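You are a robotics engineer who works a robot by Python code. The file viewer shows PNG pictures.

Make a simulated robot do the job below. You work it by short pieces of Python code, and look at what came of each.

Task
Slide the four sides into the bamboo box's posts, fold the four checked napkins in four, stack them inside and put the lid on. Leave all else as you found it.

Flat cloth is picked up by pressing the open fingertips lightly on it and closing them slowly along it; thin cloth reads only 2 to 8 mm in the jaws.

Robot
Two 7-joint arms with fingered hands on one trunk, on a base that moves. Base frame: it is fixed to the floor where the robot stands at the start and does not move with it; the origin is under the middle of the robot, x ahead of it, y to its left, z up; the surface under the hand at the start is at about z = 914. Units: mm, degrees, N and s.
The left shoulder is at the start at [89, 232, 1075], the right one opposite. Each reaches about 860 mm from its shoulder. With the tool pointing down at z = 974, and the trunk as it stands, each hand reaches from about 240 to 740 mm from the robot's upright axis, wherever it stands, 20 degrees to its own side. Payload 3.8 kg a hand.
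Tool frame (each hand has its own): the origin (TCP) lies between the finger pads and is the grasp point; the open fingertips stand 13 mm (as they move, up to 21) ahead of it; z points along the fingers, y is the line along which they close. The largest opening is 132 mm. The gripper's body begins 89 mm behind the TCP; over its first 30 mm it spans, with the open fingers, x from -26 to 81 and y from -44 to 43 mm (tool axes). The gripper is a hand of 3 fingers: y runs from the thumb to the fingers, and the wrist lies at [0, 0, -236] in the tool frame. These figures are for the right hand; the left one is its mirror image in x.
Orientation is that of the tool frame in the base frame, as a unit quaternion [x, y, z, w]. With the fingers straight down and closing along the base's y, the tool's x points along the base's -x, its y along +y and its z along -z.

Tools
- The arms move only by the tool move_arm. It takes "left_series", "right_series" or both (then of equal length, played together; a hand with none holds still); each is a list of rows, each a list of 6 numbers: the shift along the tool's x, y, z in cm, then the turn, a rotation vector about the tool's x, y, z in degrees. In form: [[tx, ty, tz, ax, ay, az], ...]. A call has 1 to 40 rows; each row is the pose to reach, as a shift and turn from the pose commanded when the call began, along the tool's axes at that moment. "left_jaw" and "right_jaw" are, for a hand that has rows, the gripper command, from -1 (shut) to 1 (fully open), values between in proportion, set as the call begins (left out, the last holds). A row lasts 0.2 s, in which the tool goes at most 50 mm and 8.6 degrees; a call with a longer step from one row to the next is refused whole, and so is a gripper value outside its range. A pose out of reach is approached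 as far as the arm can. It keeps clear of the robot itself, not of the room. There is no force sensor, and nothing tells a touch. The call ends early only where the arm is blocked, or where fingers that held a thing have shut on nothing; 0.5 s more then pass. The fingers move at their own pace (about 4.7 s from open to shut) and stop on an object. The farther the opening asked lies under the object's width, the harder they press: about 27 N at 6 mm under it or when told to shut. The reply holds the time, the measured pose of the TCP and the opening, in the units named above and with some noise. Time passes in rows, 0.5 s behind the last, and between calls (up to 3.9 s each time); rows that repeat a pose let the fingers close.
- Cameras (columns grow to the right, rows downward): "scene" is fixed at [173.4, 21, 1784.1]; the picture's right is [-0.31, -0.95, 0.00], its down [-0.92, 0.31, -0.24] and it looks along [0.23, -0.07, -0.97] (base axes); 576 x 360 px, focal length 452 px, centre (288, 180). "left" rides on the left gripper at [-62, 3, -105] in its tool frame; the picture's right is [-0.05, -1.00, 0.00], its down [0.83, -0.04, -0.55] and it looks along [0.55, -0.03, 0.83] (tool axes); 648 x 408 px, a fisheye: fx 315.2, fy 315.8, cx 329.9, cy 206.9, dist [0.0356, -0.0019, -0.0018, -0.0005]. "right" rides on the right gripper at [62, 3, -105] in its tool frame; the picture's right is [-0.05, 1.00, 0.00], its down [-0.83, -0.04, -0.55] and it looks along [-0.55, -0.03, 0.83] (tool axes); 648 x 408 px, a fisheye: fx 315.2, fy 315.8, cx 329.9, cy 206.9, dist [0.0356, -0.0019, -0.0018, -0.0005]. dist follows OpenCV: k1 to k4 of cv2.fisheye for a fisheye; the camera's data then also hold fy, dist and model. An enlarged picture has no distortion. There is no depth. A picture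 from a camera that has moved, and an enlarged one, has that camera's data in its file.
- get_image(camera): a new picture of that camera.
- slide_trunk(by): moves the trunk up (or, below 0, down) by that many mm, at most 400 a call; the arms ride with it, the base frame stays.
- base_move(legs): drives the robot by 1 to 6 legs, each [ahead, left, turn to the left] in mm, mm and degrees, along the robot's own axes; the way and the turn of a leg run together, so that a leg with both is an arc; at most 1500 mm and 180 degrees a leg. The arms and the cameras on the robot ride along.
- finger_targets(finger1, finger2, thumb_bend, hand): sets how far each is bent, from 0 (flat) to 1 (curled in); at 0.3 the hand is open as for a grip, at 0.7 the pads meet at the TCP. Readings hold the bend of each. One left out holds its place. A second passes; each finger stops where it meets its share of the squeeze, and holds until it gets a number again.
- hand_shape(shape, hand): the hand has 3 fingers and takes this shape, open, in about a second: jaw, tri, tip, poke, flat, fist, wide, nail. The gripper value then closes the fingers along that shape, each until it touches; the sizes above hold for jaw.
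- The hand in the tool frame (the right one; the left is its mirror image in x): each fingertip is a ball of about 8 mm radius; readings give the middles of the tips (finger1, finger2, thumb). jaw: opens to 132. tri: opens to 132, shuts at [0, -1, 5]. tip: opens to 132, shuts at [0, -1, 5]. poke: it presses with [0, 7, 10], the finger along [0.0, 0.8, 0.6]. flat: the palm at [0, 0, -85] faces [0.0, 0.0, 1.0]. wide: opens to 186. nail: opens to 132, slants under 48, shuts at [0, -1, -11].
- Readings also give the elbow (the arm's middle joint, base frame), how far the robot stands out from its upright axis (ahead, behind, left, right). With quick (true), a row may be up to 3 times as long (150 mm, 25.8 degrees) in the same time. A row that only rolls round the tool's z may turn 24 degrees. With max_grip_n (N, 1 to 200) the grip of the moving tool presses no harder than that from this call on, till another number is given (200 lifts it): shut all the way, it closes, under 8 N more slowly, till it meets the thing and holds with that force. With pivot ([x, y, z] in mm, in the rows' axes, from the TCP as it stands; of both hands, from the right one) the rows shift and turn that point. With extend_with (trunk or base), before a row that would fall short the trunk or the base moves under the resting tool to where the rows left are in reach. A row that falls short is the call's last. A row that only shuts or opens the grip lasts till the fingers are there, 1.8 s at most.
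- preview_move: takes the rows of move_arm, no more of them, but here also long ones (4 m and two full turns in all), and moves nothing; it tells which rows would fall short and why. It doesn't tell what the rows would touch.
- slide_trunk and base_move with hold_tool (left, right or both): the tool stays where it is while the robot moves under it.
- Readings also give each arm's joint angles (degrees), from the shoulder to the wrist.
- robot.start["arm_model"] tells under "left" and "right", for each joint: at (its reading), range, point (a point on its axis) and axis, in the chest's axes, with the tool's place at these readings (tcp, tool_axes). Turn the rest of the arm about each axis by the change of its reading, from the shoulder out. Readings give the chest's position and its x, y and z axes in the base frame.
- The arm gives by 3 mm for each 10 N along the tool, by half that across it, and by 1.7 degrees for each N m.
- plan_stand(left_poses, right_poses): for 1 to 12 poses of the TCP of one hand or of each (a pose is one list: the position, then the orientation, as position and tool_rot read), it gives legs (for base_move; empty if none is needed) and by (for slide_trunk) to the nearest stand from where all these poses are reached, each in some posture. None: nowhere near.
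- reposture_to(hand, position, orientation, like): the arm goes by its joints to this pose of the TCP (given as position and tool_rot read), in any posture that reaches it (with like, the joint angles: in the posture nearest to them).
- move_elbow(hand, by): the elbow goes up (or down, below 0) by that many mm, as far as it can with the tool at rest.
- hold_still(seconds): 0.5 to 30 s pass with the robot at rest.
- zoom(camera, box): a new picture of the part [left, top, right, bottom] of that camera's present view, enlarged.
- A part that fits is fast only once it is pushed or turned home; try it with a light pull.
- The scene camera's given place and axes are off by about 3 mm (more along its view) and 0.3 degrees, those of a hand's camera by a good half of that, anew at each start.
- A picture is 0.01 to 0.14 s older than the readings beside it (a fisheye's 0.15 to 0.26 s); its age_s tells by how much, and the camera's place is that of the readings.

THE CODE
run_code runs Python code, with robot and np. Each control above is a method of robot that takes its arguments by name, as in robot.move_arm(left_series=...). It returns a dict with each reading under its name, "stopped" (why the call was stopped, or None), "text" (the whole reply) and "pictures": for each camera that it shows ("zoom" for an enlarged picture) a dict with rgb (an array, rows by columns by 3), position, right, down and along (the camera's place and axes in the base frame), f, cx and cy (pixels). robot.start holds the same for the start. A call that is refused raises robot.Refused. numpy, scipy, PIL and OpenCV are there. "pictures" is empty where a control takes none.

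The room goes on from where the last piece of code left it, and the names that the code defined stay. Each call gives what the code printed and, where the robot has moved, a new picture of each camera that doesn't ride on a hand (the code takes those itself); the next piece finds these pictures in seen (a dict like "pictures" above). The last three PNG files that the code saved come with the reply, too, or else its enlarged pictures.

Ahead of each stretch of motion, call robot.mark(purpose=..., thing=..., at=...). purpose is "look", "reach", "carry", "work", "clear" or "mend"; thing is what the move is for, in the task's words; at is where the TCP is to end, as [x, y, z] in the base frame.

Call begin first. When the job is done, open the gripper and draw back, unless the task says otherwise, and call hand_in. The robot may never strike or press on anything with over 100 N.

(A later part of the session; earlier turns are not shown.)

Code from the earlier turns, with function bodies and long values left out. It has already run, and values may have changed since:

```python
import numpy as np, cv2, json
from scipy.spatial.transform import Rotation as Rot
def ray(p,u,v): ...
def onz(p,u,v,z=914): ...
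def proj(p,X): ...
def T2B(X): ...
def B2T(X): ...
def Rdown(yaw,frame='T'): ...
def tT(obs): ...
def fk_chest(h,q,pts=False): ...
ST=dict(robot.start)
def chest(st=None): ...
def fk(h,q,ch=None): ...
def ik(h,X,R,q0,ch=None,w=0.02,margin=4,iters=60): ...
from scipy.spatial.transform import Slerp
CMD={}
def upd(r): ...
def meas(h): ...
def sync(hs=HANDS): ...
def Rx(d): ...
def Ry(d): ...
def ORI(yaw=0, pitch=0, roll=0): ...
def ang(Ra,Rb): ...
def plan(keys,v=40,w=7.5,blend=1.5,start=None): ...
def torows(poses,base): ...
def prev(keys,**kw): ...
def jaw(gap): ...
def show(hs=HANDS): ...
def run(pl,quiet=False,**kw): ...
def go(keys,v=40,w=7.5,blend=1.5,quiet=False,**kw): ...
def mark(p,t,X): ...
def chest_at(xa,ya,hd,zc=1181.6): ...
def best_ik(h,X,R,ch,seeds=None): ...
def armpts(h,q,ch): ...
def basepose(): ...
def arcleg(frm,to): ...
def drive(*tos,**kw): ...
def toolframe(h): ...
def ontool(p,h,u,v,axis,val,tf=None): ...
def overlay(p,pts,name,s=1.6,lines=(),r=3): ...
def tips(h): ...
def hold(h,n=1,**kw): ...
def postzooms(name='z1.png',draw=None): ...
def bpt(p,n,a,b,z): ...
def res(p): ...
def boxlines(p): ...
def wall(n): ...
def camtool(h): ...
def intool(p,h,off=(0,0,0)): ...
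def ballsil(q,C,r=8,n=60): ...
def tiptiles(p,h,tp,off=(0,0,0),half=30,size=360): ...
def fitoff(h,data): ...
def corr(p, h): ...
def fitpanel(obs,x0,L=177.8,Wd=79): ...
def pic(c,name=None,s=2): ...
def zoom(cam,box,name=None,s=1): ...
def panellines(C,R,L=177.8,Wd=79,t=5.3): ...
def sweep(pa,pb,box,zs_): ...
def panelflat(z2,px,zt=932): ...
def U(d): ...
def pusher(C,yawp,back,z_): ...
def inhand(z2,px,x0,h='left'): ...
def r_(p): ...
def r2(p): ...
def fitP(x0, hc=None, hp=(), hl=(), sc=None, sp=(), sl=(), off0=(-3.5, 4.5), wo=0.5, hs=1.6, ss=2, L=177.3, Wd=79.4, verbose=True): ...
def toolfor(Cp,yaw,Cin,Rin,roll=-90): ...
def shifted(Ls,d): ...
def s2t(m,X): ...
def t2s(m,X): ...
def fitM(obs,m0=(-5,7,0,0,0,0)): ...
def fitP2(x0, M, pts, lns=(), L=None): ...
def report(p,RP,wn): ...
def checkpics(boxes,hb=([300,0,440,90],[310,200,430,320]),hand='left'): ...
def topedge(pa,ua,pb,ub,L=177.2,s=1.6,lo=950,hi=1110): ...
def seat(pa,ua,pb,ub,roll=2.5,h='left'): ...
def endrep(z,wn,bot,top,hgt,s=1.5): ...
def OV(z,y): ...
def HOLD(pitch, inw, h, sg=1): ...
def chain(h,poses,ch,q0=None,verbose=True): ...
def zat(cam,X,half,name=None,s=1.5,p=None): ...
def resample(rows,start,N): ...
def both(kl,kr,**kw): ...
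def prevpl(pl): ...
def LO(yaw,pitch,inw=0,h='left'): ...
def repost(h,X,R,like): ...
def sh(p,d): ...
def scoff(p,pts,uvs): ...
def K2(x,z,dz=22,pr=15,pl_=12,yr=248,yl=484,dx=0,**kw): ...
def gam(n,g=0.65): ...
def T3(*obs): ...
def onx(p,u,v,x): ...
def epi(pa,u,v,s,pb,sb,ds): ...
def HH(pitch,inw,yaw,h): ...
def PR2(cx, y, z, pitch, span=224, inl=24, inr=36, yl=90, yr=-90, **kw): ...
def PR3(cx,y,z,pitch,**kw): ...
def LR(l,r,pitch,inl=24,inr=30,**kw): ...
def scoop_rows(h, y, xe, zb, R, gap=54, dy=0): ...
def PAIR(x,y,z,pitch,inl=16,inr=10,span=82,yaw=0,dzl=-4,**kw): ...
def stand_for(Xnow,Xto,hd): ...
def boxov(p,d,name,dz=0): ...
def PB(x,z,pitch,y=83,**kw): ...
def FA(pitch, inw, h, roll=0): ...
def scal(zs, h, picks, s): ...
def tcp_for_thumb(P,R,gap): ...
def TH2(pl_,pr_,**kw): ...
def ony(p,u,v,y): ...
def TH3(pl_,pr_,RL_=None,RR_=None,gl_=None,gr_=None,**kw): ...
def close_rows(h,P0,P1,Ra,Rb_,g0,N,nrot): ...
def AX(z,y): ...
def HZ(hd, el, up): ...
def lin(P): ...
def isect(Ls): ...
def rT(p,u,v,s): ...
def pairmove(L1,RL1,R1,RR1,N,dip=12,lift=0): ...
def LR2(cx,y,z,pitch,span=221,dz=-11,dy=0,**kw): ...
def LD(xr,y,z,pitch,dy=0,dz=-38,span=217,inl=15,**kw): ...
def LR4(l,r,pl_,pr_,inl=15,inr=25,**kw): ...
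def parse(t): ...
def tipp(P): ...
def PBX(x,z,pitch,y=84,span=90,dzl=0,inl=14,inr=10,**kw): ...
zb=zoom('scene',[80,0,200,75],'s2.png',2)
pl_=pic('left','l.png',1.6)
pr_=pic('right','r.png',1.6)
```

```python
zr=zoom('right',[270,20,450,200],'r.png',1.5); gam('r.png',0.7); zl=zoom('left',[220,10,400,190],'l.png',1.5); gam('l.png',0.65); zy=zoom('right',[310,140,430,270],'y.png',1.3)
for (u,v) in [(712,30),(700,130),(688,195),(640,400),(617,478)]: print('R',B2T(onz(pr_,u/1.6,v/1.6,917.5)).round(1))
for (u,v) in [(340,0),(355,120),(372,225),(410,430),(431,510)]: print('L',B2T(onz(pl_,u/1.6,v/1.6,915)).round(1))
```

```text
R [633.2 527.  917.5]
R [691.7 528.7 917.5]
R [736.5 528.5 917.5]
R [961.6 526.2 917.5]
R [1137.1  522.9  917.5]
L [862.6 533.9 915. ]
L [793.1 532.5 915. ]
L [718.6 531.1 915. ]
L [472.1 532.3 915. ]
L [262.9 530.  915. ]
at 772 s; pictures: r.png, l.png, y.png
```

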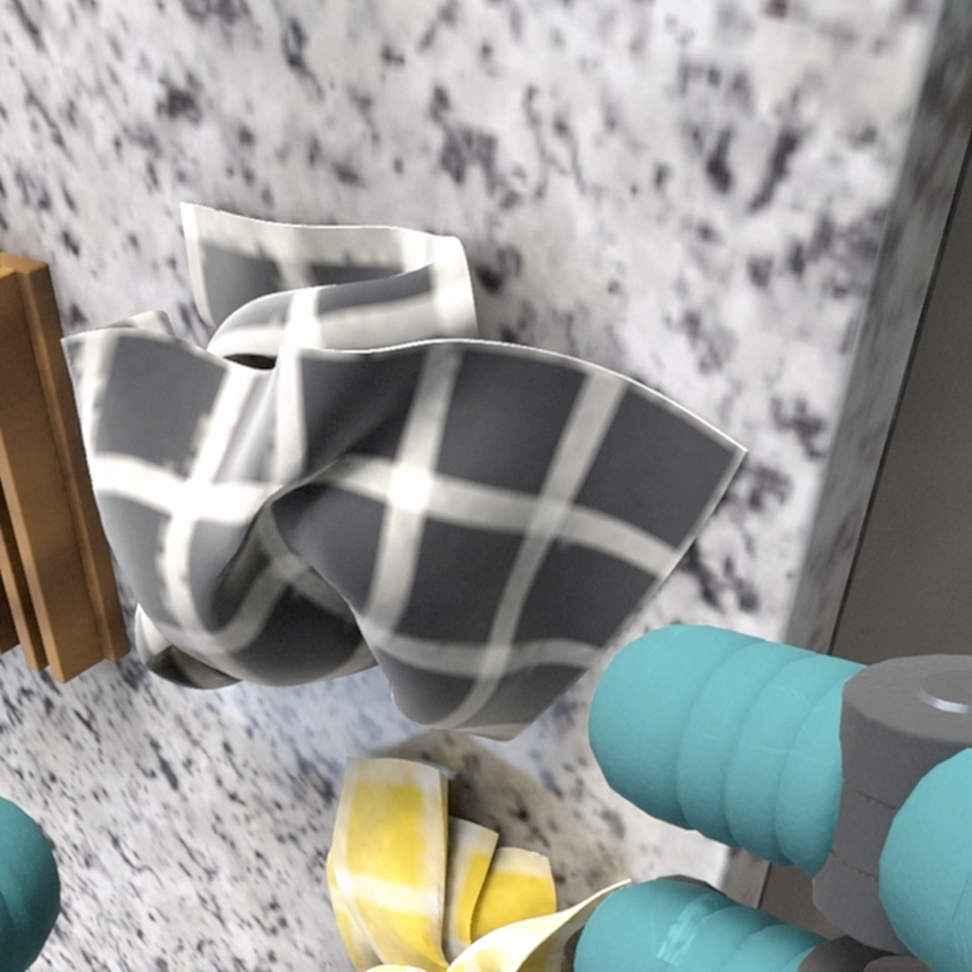

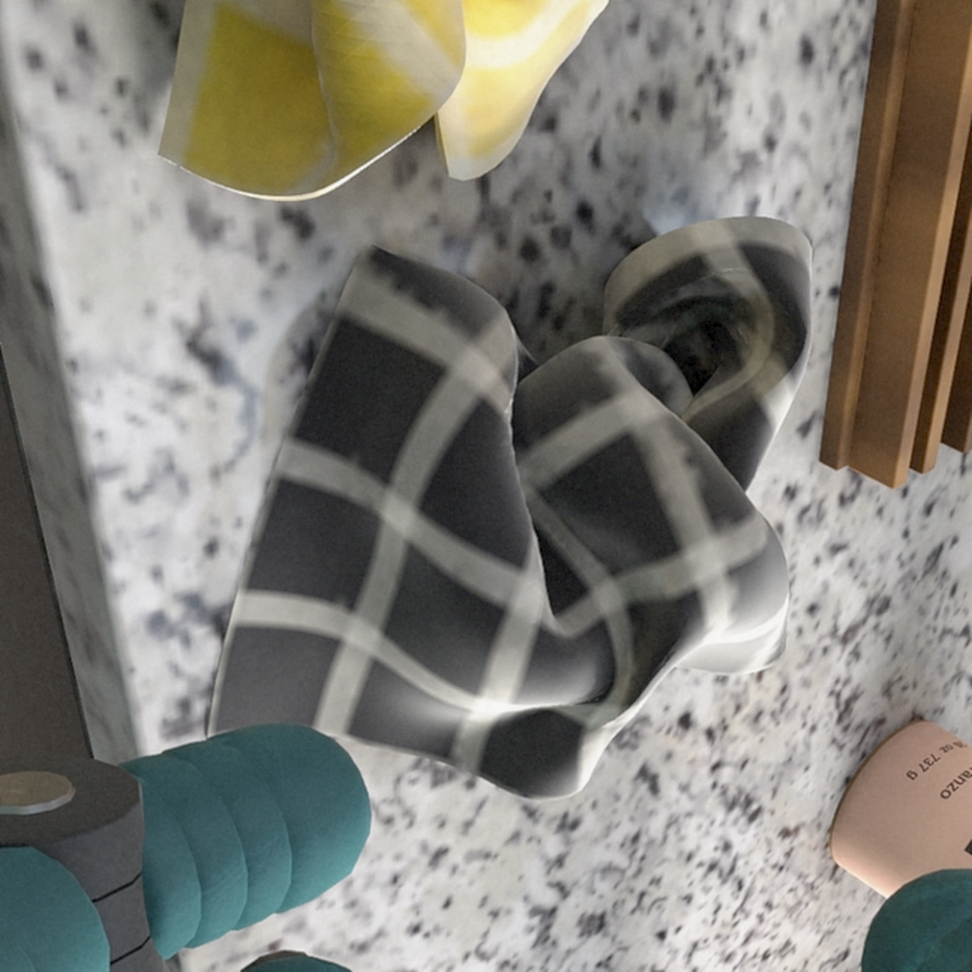

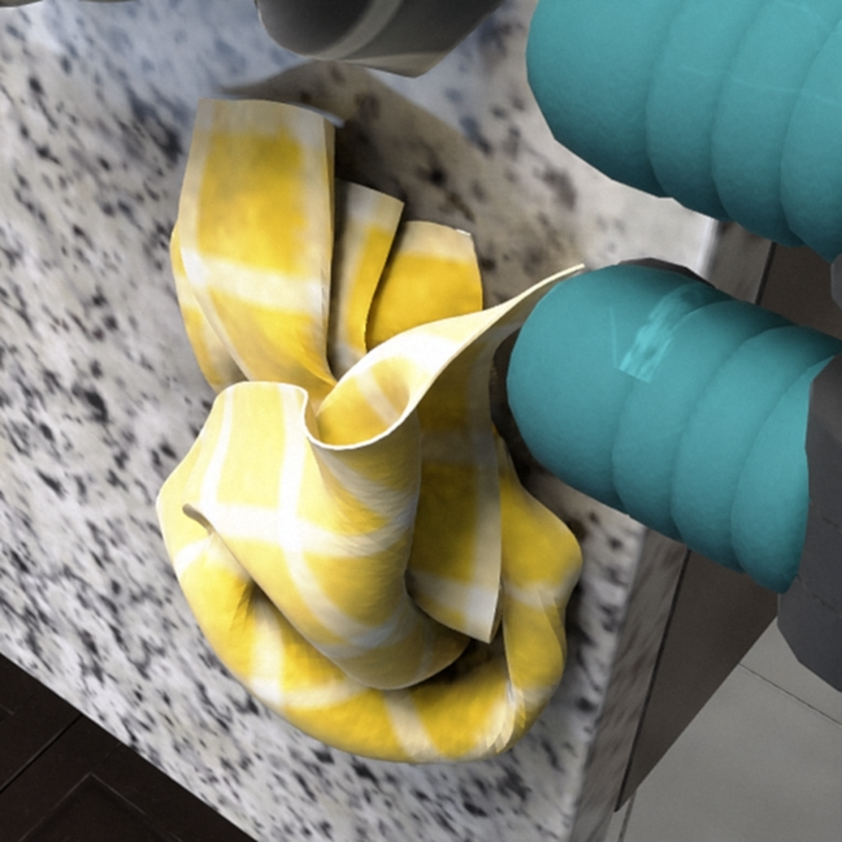

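```python
dR=np.array([-1,14.6,0]); dL=np.array([0,17.5,0]); dRL=dR-dL+np.array([0,0,3.3])
zbR=sh(zb,dR+np.array([0,0,3])); zlR=sh(zl,dRL)
P=dict(corner=((746,451),(140,242),(207,737)),e1=((607,372),(263,264),(330,735)),e2=((443,340),(330,215),(468,772)),x11=((548,520),(312,102),(362,632)),s1=((672,568),(203,130),(232,610)),x21=((408,490),None,(490,708)),x12=((492,662),None,(395,510)),s2=((593,655),None,(280,460)))
for k,(a,b,c) in P.items():
    o=[(zr,*a,1.5),(zlR,*c,1.5)]
    print(k,'RL',T3(*o),'RS',T3((zr,*a,1.5),(zbR,*b,2)) if b else '')
print('yellow corner',T3((zy,583,267,1.3),(zlR,160,155,1.5)))
```

```text
corner RL (array([710.7, 511.5, 917.9]), array([0.5, 0.5])) RS (array([708.6, 512.4, 920.3]), array([0.7, 0.7]))
e1 RL (array([701.6, 481.2, 922.5]), array([0.7, 0.7])) RS (array([700., 482., 925.]), array([0.4, 0.4]))
e2 RL (array([693.5, 456.8, 945.4]), array([0.4, 0.4])) RS (array([694.3, 457.6, 948.5]), array([2.1, 2.1]))
x11 RL (array([732.1, 475.8, 931. ]), array([0.6, 0.6])) RS (array([735.9, 473.1, 928.8]), array([1.8, 1.8]))
s1 RL (array([740.2, 500.9, 918.9]), array([0.9, 0.9])) RS (array([737.5, 501.2, 921. ]), array([1.3, 1.3]))
x21 RL (array([719.3, 458.7, 957.2]), array([1., 1.])) RS 
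x12 RL (array([764.4, 471.7, 941.5]), array([1.4, 1.4])) RS 
s2 RL (array([769.5, 484.6, 918.6]), array([1.3, 1.3])) RS 
yellow corner (array([828.9, 504.4, 921.2]), array([0.7, 0.7]))
at 772 s; pictures: none, as the robot has not moved
```

```python
g=72; Ra=FA(42,14,'right'); P0=np.array([721.5,488,938.])
X0=tcp_for_thumb(P0,Ra,g); print(X0, X0+Ra@np.array([12,g/2+8.3,5]),X0+Ra@np.array([-12,g/2+8.3,5]))
keys=[dict(right=(X0+np.array([-15,22,60]),Ra)),dict(right=(X0,Ra),v=18)]
pl=plan(keys,v=30)
if prevpl(pl):
    mark('reach','black napkin',X0); run(pl,right_jaw=jaw(g))
```

```text
[720.5 523.9 910.9] [710.1 551.6 875.5] [733.4 555.5 879.8]
11 rows: every row is in reach
right T [720.4 524.3 910.6] err [-0.2  0.4 -0.3] aerr 0.2 gap 71.0 q [ 92  43 -95 106  37 -55 -78] elb [ 395.  740. 1196.]
at 775 s; pictures: scene
```

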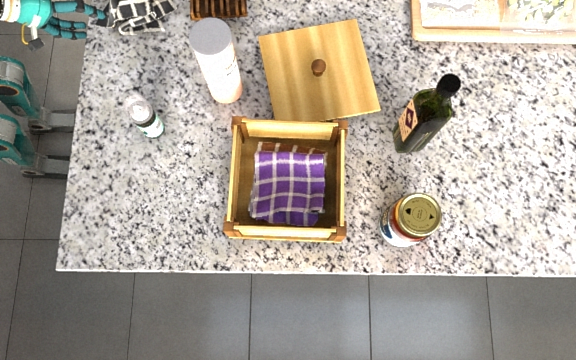

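```python
pr_=pic('right','r.png',1.6); gam('r.png',0.7); zs=zoom('scene',[50,0,170,75],'s.png',2); gam('s.png',0.8)
print(tips('right'),[ (proj(sh(zs,dR+np.array([0,0,3])),T2B(t))*2).round() for t in tips('right')])
```

```text
[array([710.1, 551. , 876.2]), array([733.6, 555.8, 880.8]), array([721.4, 488.6, 937.9])] [array([342., 339.]), array([325., 239.]), array([509., 143.])]
at 775 s; pictures: r.png, s.png
```

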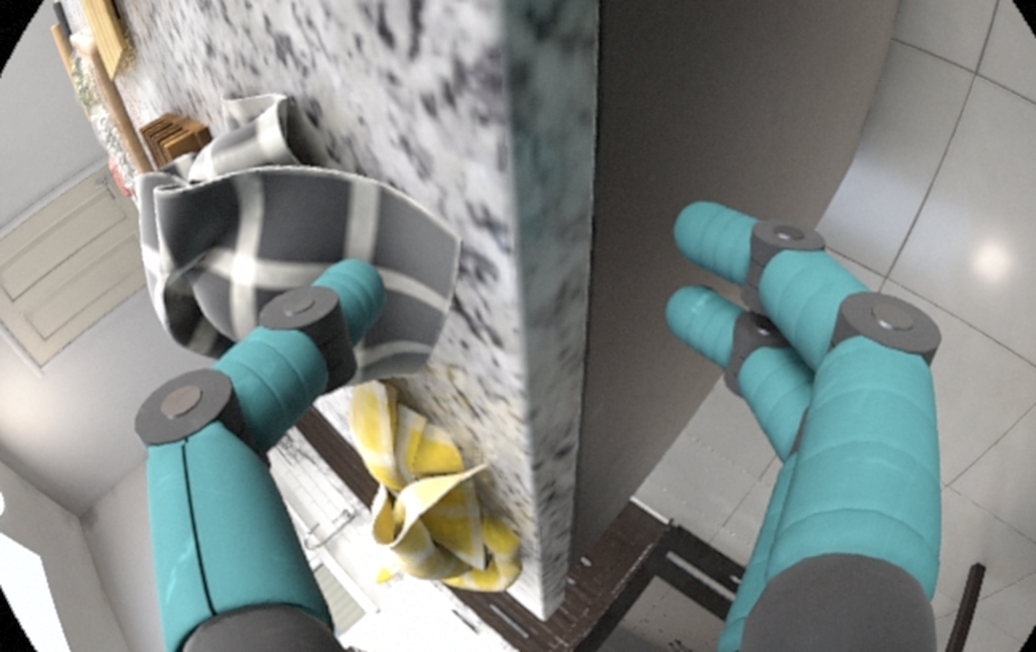

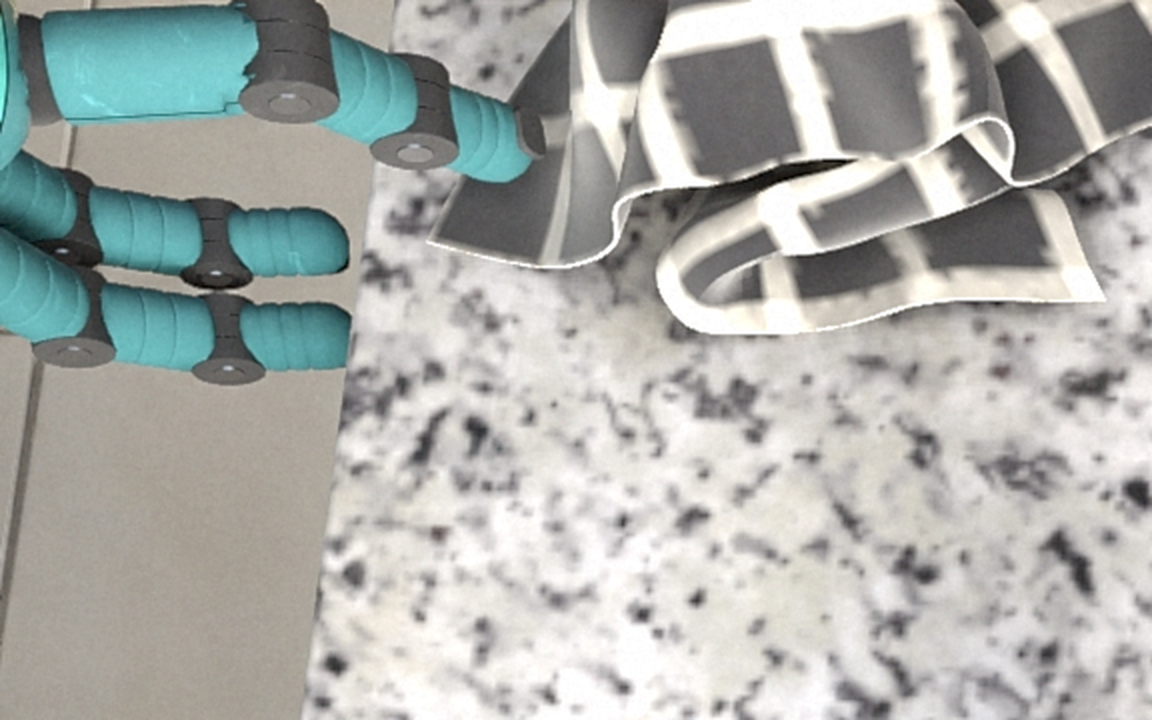

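```python
pr_y=pr_; print('yellow corner',T3((zy,583,267,1.3),(pr_,487,465,1.6)),T3((zlR,160,155,1.5),(pr_,487,465,1.6)))
def TP(P,pit,inw=14,h='right',gap=72): R=FA(pit,inw,h); return (tcp_for_thumb(P,R,gap),R)
rows=[TP((720.5,486.5,929),42),TP((720,486,923.5),42),TP((720,486,923),42),TP((717,496,923),44),TP((714,507,923),47),TP((711,518,923),50),TP((708,528,923),53),TP((707,531.5,923.5),56),TP((707,533,930),60),TP((707,534,941),66)]
Rf=FA(76,12,'right'); Xf=np.array([704,546,916.]); sl=Slerp([0,1],Rot.from_matrix([rows[-1][1],Rf])); Xa=rows[-1][0]
rows+=[(Xa+(Xf-Xa)*t,sl(t).as_matrix()) for t in (0.55,1)]
print([ (r[0]+r[1]@np.array([12,44.3,5])).round().tolist() for r in rows])
pl=dict(right=rows)
if prevpl(pl):
    mark('work','black napkin',Xf); run(pl)
```

```text
yellow corner (array([833.9, 499.5, 916.1]), array([1.7, 1.7])) (array([827.3, 501.8, 917.4]), array([1.3, 1.3]))
[[709.0, 550.0, 867.0], [709.0, 550.0, 861.0], [709.0, 550.0, 861.0], [706.0, 557.0, 858.0], [703.0, 565.0, 855.0], [700.0, 572.0, 852.0], [697.0, 579.0, 850.0], [696.0, 578.0, 847.0], [696.0, 574.0, 851.0], [696.0, 567.0, 858.0], [694.0, 557.0, 865.0], [693.0, 550.0, 871.0]]
12 rows: every row is in reach
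right T [704.3 546.9 915.5] err [ 0.3  0.9 -0.5] aerr 0.2 gap 71.0 q [  78   39 -101  114  -15  -82  -62] elb [ 392.  752. 1112.]
at 778 s; pictures: scene
```

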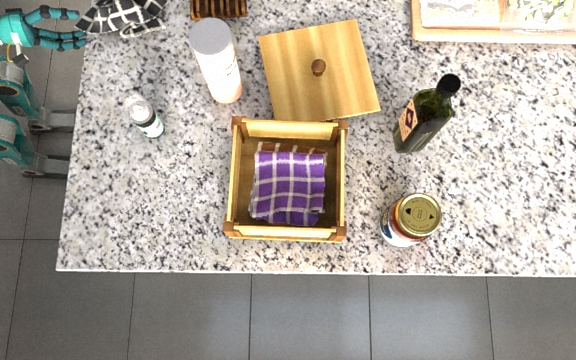

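```python
pr_=pic('right'); zr=zoom('right',[200,60,460,320],'r.png',1.5); gam('r.png',0.7); zs=zoom('scene',[50,0,170,75],'s.png',2); gam('s.png',0.8); pl_=pic('left','l.png',1.5)
```

```text
at 778 s; pictures: r.png, s.png, l.png
```

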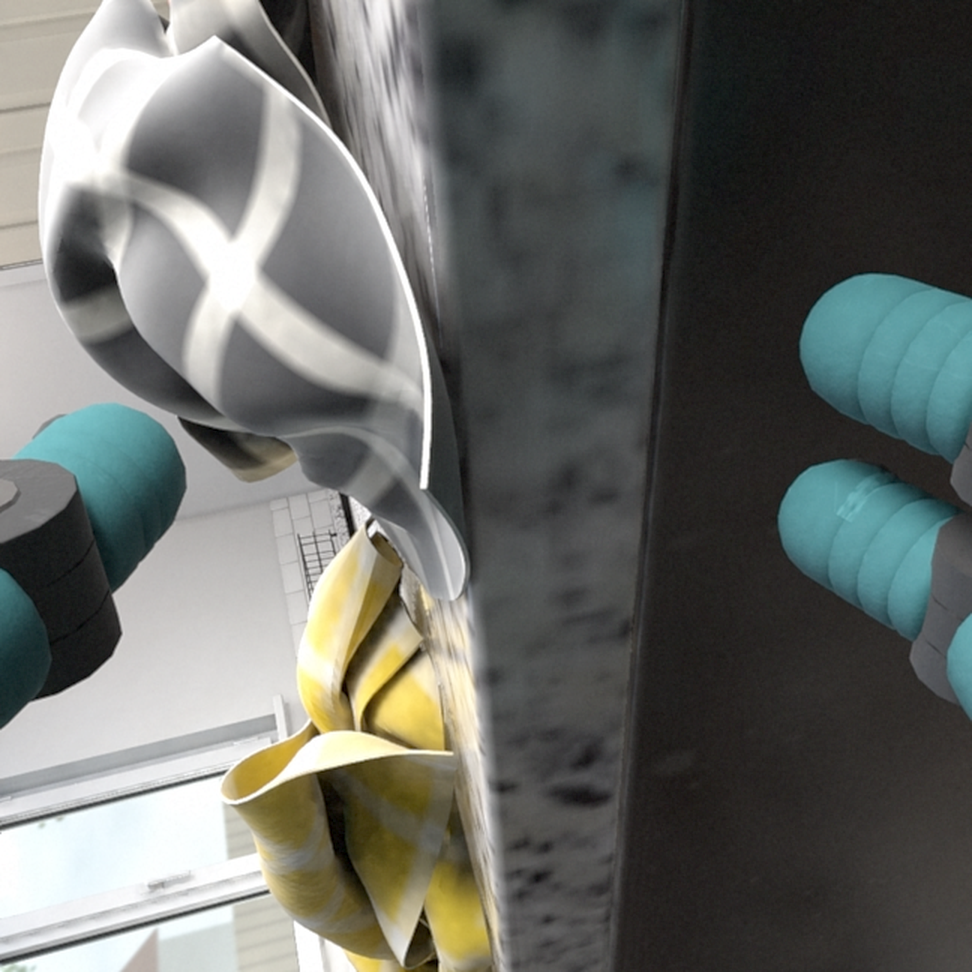

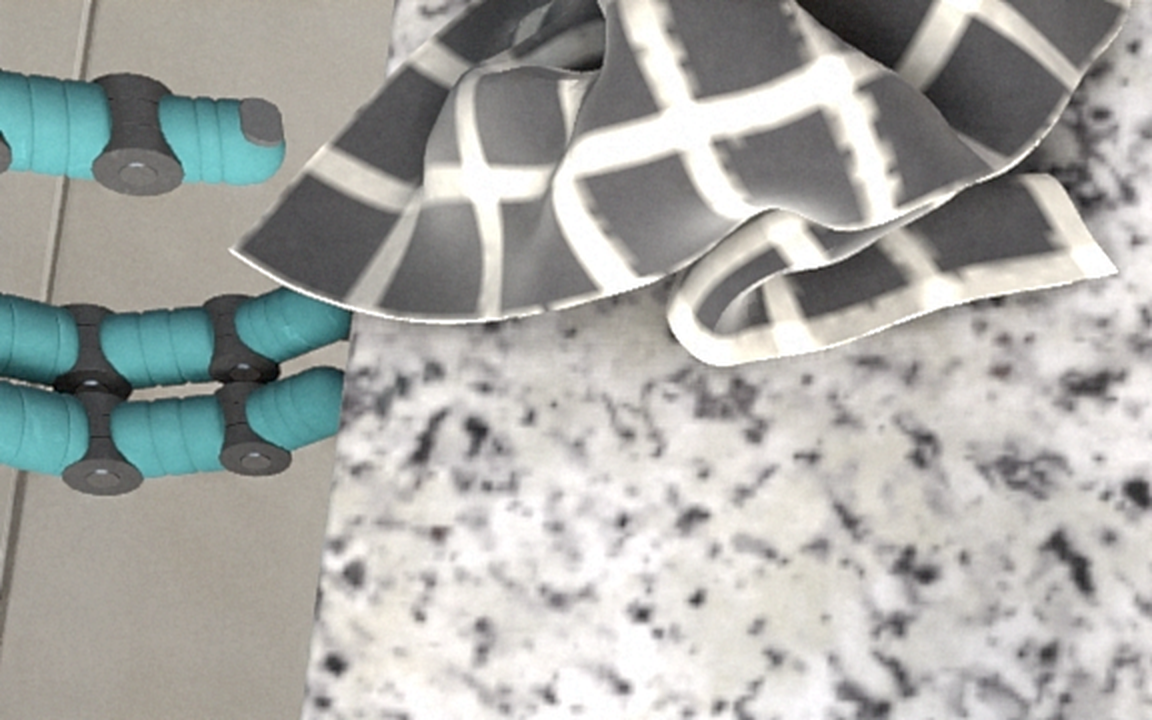

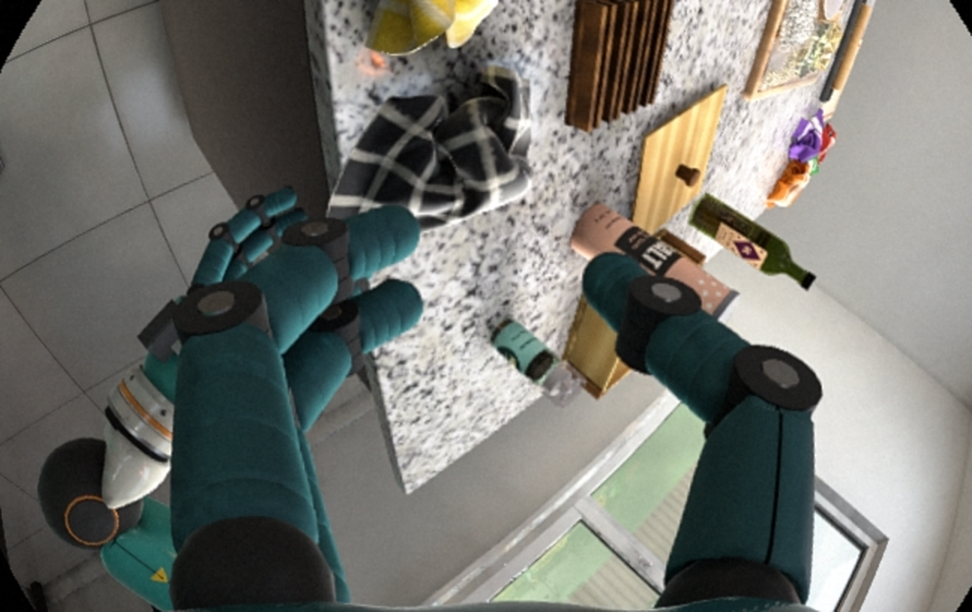

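```python
zsR=sh(zs,dR+np.array([0,0,3])); C,e=T3((zr,425,488,1.5),(zsR,230,249,2)); print(C,e, T3((zr,425,395,1.5),(zsR,362,305,2)))
Pp=C+np.array([4.2,-19,0]); Pp[1]=max(Pp[1],537); Pp[2]=926; R=FA(76,10,'right'); X=Pp-R[:,2]*5; print(Pp,X)
X0=CMD['right'][0]; rows=[(X0+(X-X0)*min(1,i/6),R) for i in range(1,13)]
mark('reach','black napkin',X); run(dict(right=rows),right_jaw=-1,max_grip_n=15); print(ST['right_fingertips'])
```

```text
[701.  552.6 924.9] [1.7 1.7] (array([699.2, 530.5, 916.8]), array([4.9, 4.9]))
[705.2 537.  926. ] [704.3 541.8 927.2]
right T [704.1 542.2 926.2] err [-0.2  0.4 -1. ] aerr 0.2 gap 0.0 q [  79   38 -100  114  -13  -84  -64] elb [ 396.  749. 1117.]
[[12.3, 7.2, 5.9], [-12.0, 6.2, 5.6], [0.8, -7.4, 3.6]]
at 781 s; pictures: scene
```

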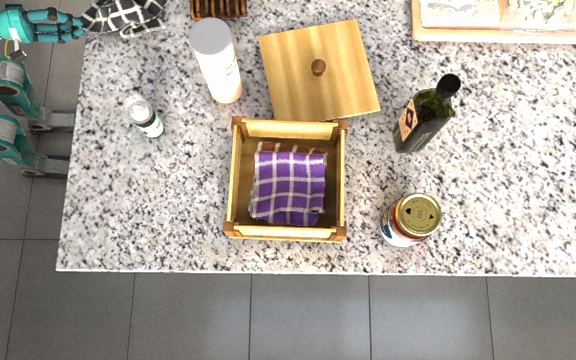

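```python
zr=zoom('right',[230,80,430,280],'r.png',1.4); gam('r.png',0.7); zs=zoom('scene',[50,0,170,75],'s.png',2); gam('s.png',0.8)
```

```text
at 783 s; pictures: r.png, s.png
```

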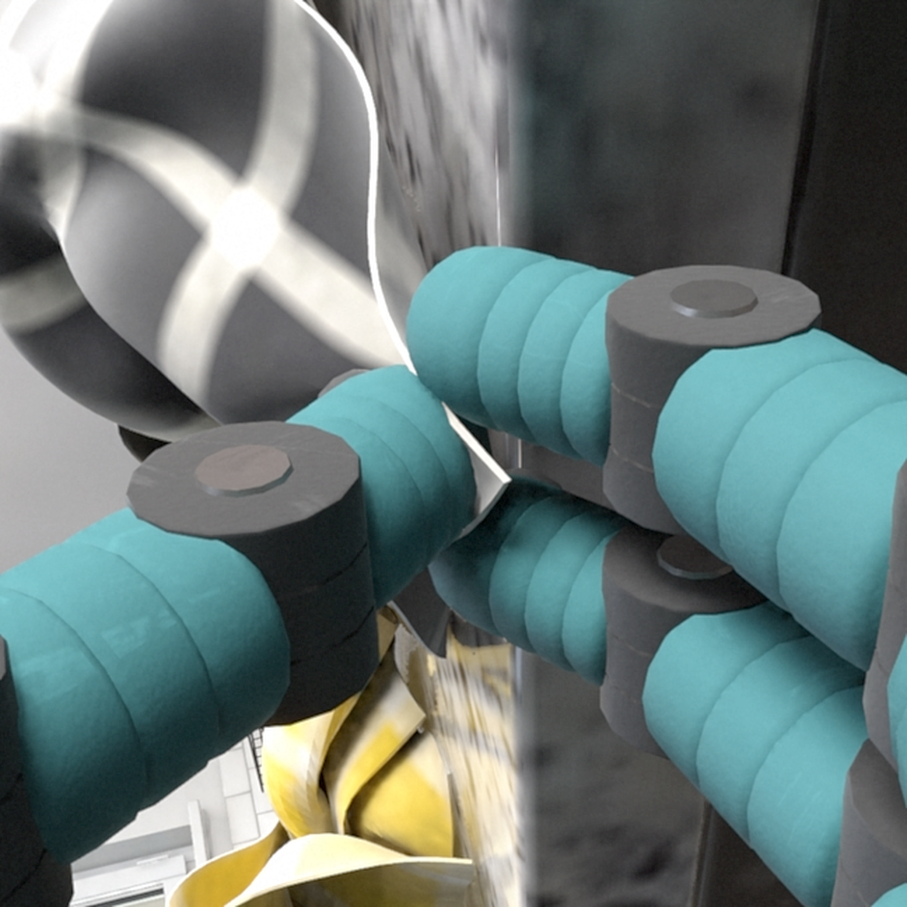

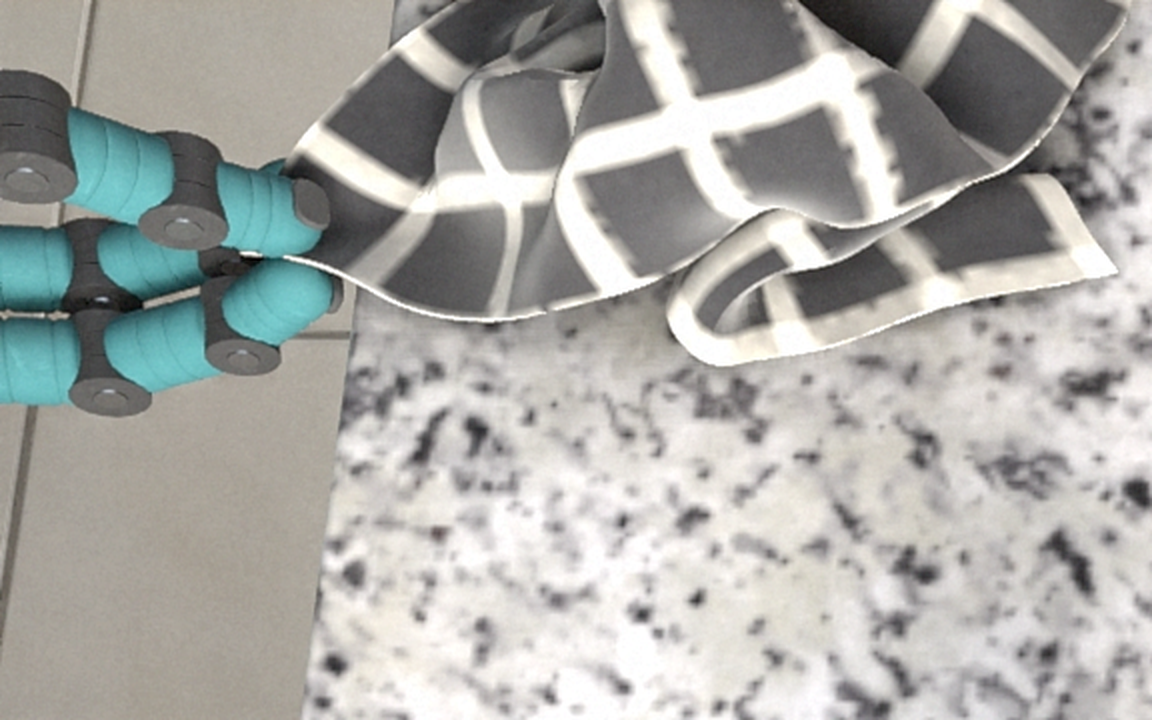

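```python
kr=[dict(right=([700,535,1000],FA(62,12,'right'))),dict(right=([665,510,1140],FA(38,14,'right'))),dict(right=([570,505,1285],FA(20,14,'right')))]
Rl=HZ(-140,0,1); sl=Slerp([0,1],Rot.from_matrix([CMD['left'][1],Rl]))
kl=[dict(left=([830,620,1085],sl(0.4).as_matrix())),dict(left=([790,635,1055],sl(0.8).as_matrix())),dict(left=([690,615,1045],Rl))]
pl=both(kl,kr,v=22,w=6)
if prevpl(pl):
    mark('carry','black napkin',[570,505,1285]); run(pl,left_jaw=jaw(50))
```

```text
20 rows: every row is in reach
left T [ 689.7  615.2 1044.6] err [-0.3  0.2 -0.4] aerr 0.3 gap 49.8 q [ 37  36 -44 123   6 -28 -49] elb [1128.  892.  959.]
right T [ 570.6  505.7 1284.7] err [ 0.6  0.7 -0.3] aerr 0.2 gap 0.0 q [ 119   58  -72   66  108  -92 -142] elb [ 361.  802. 1362.]
at 788 s; pictures: scene
```

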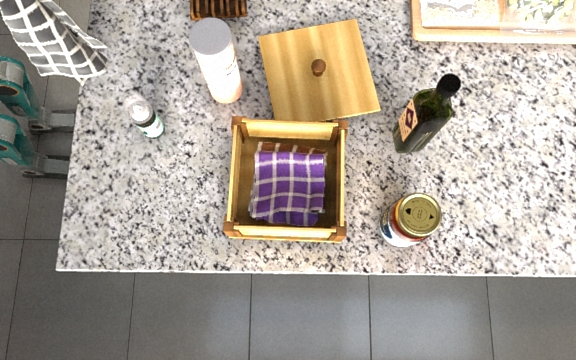

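```python
pl_=pic('left','l.png',1.6); pr_=pic('right','r.png',1.6); zs=zoom('scene',[0,0,190,120],'s.png',2); gam('l.png',0.65); gam('r.png',0.7); gam('s.png',0.8); print(ST['right_fingertips'])
```

```text
[[11.9, 4.3, 6.4], [-11.1, 4.0, 5.9], [0.5, -5.1, 6.0]]
at 790 s; pictures: l.png, r.png, s.png
```

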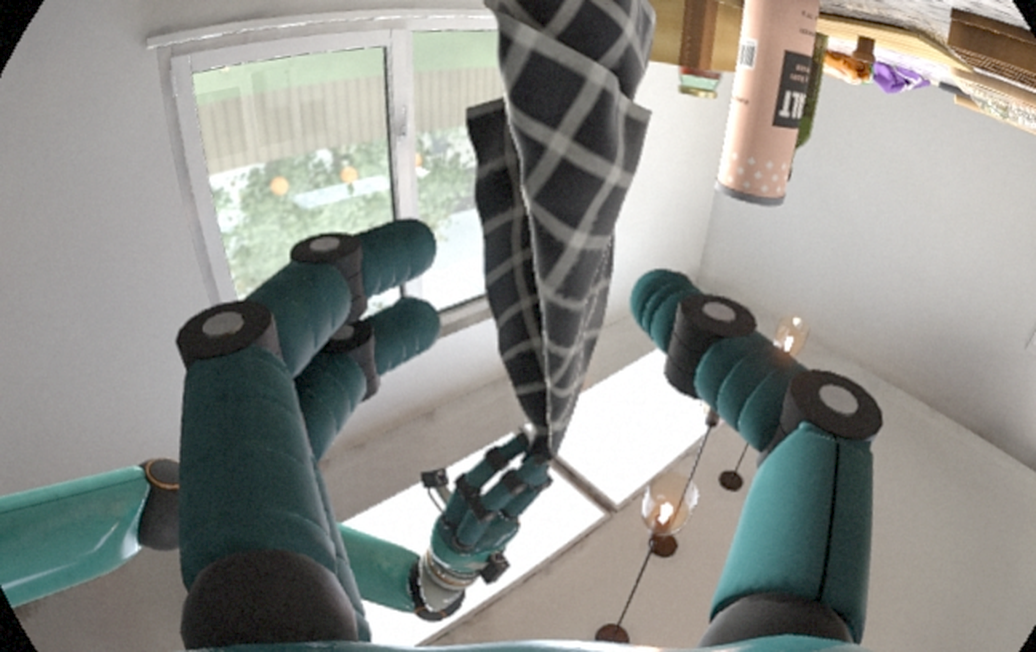

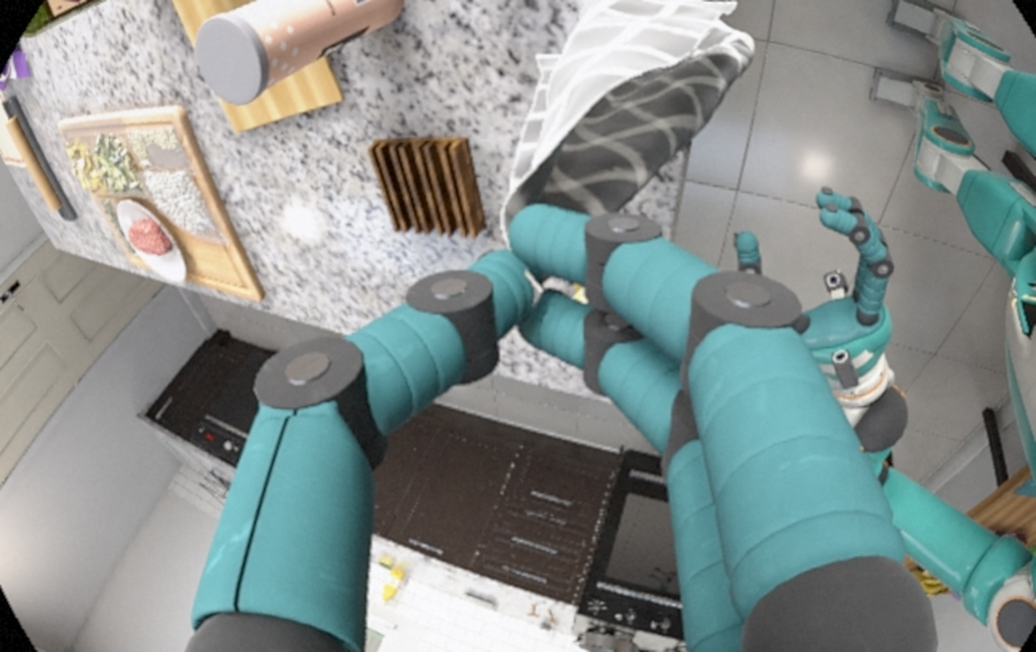

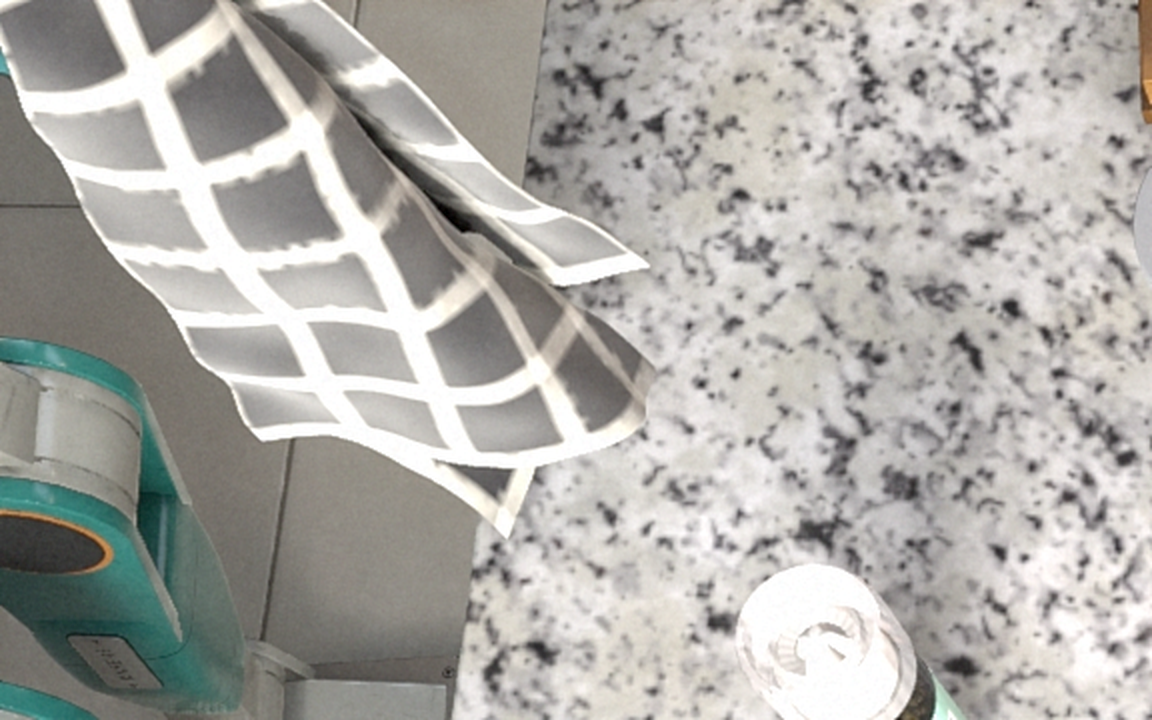

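```python
zl=zoom('left',[270,20,420,170],'l.png',1.5); gam('l.png',0.55); zr=zoom('right',[380,0,490,100],'r.png',1.3)
zsL=sh(zs,dL); prL=sh(pr_,-dRL)
print('B',T3((pl_,468,108,1.6),(zsL,261,440,2)),T3((pl_,468,108,1.6),(prL,737,3,1.6)),T3((zsL,261,440,2),(prL,737,3,1.6)))
print('A',T3((pl_,651,112,1.6),(zsL,648,266,2)),T3((pl_,651,112,1.6),(prL,537,57,1.6)))
print(tips('right'))
for (u,v,z) in [(350,432,1035),(460,462,1030),(585,448,1025),(645,415,1022)]: print((B2T(onz(zsL,u/2,v/2,z))).round())
```

```text
B (array([ 543.4,  542.3, 1022.6]), array([4.7, 4.7])) (array([ 551.4,  549.4, 1019.5]), array([5.9, 5.9])) (array([ 549.3,  555. , 1008.4]), array([0.6, 0.6]))
A (array([ 595.2,  437.1, 1023.2]), array([6.8, 6.8])) (array([ 591.1,  429.8, 1026.2]), array([8.3, 8.3]))
[array([ 560.6,  506.6, 1274.7]), array([ 582.8,  508.4, 1280.5]), array([ 571.6,  498.9, 1280.9])]
[ 538.  513. 1035.]
[ 531.  481. 1030.]
[ 539.  446. 1025.]
[ 551.  430. 1022.]
at 793 s; pictures: l.png, r.png
```

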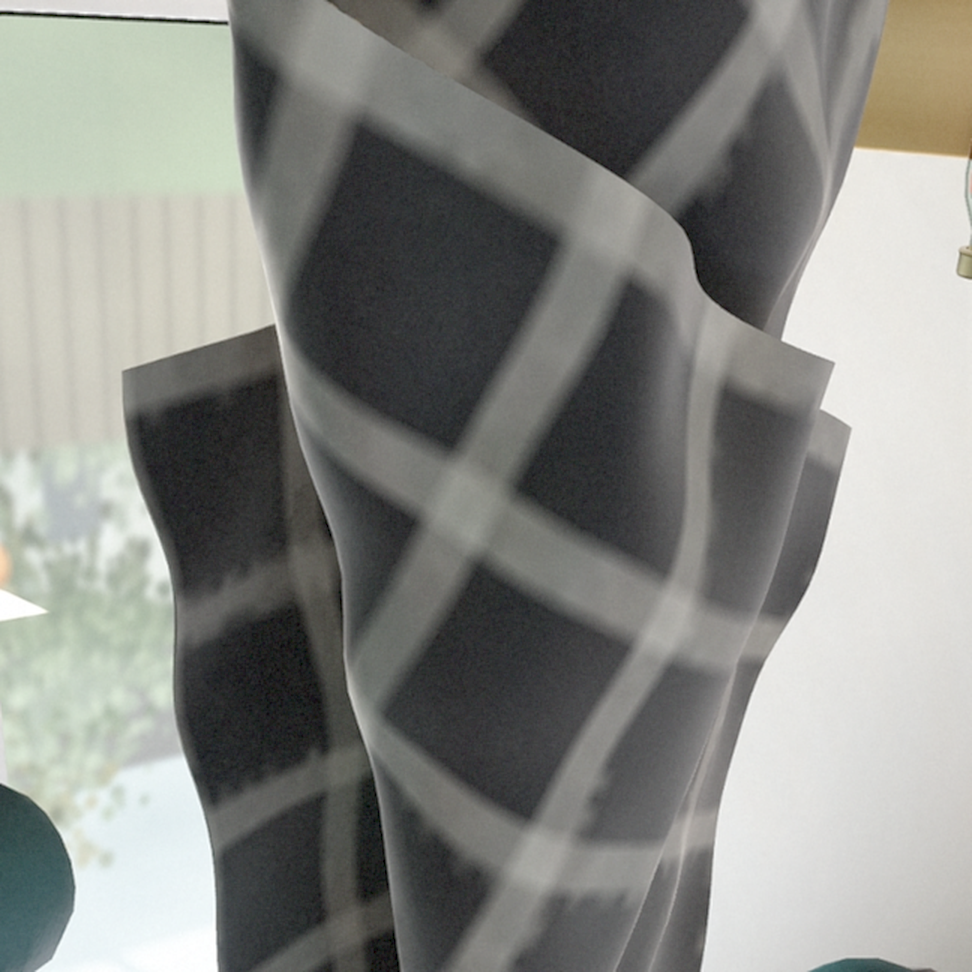

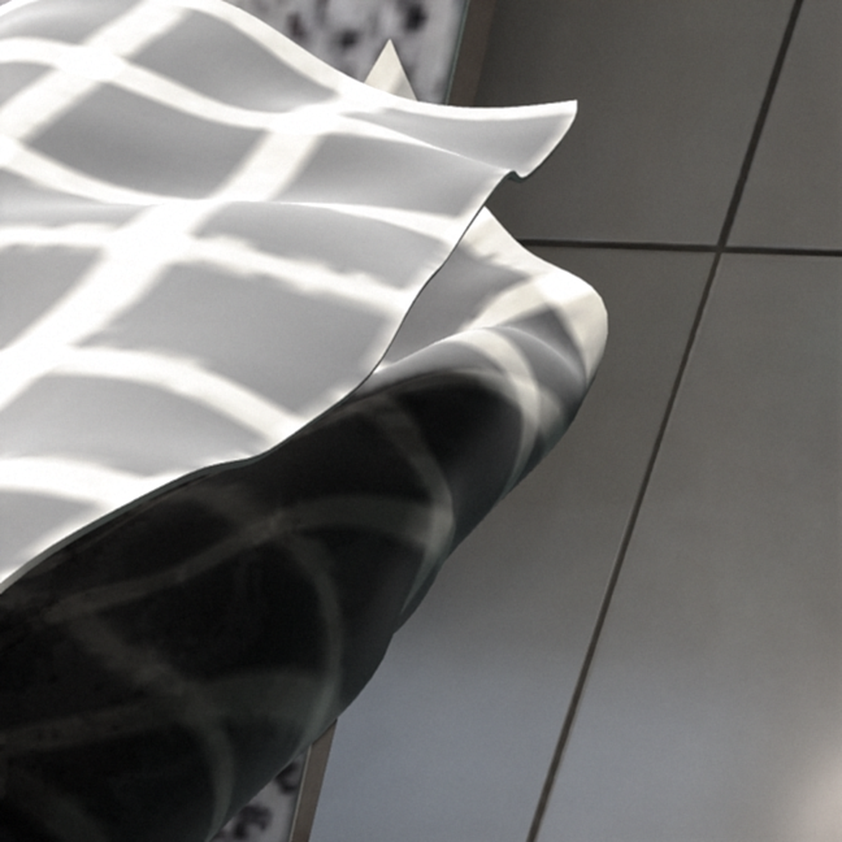

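```python
print('zoom B in full L',proj(pl_,zl['position']+ray(zl,123/1.5,372/1.5)*200)*1.6,' R',proj(pr_,zr['position']+ray(zr,577/1.3,100/1.3)*200)*1.6)
z1=zoom('right',[450,95,560,205],None); overlay(sh(z1,-dRL),tips('left'),'r.png',1.3,r=6); gam('r.png',0.8)
z2=zoom('left',[295,240,375,320],None); overlay(sh(z2,dRL),tips('right'),'l.png',1.3,r=6); gam('l.png',0.55)
zs2=zoom('scene',[0,0,190,120],'s.png',2)
```

```text
zoom B in full L [455.4 110.8]  R [733.1   8.4]
at 793 s; pictures: r.png, l.png, s.png
```

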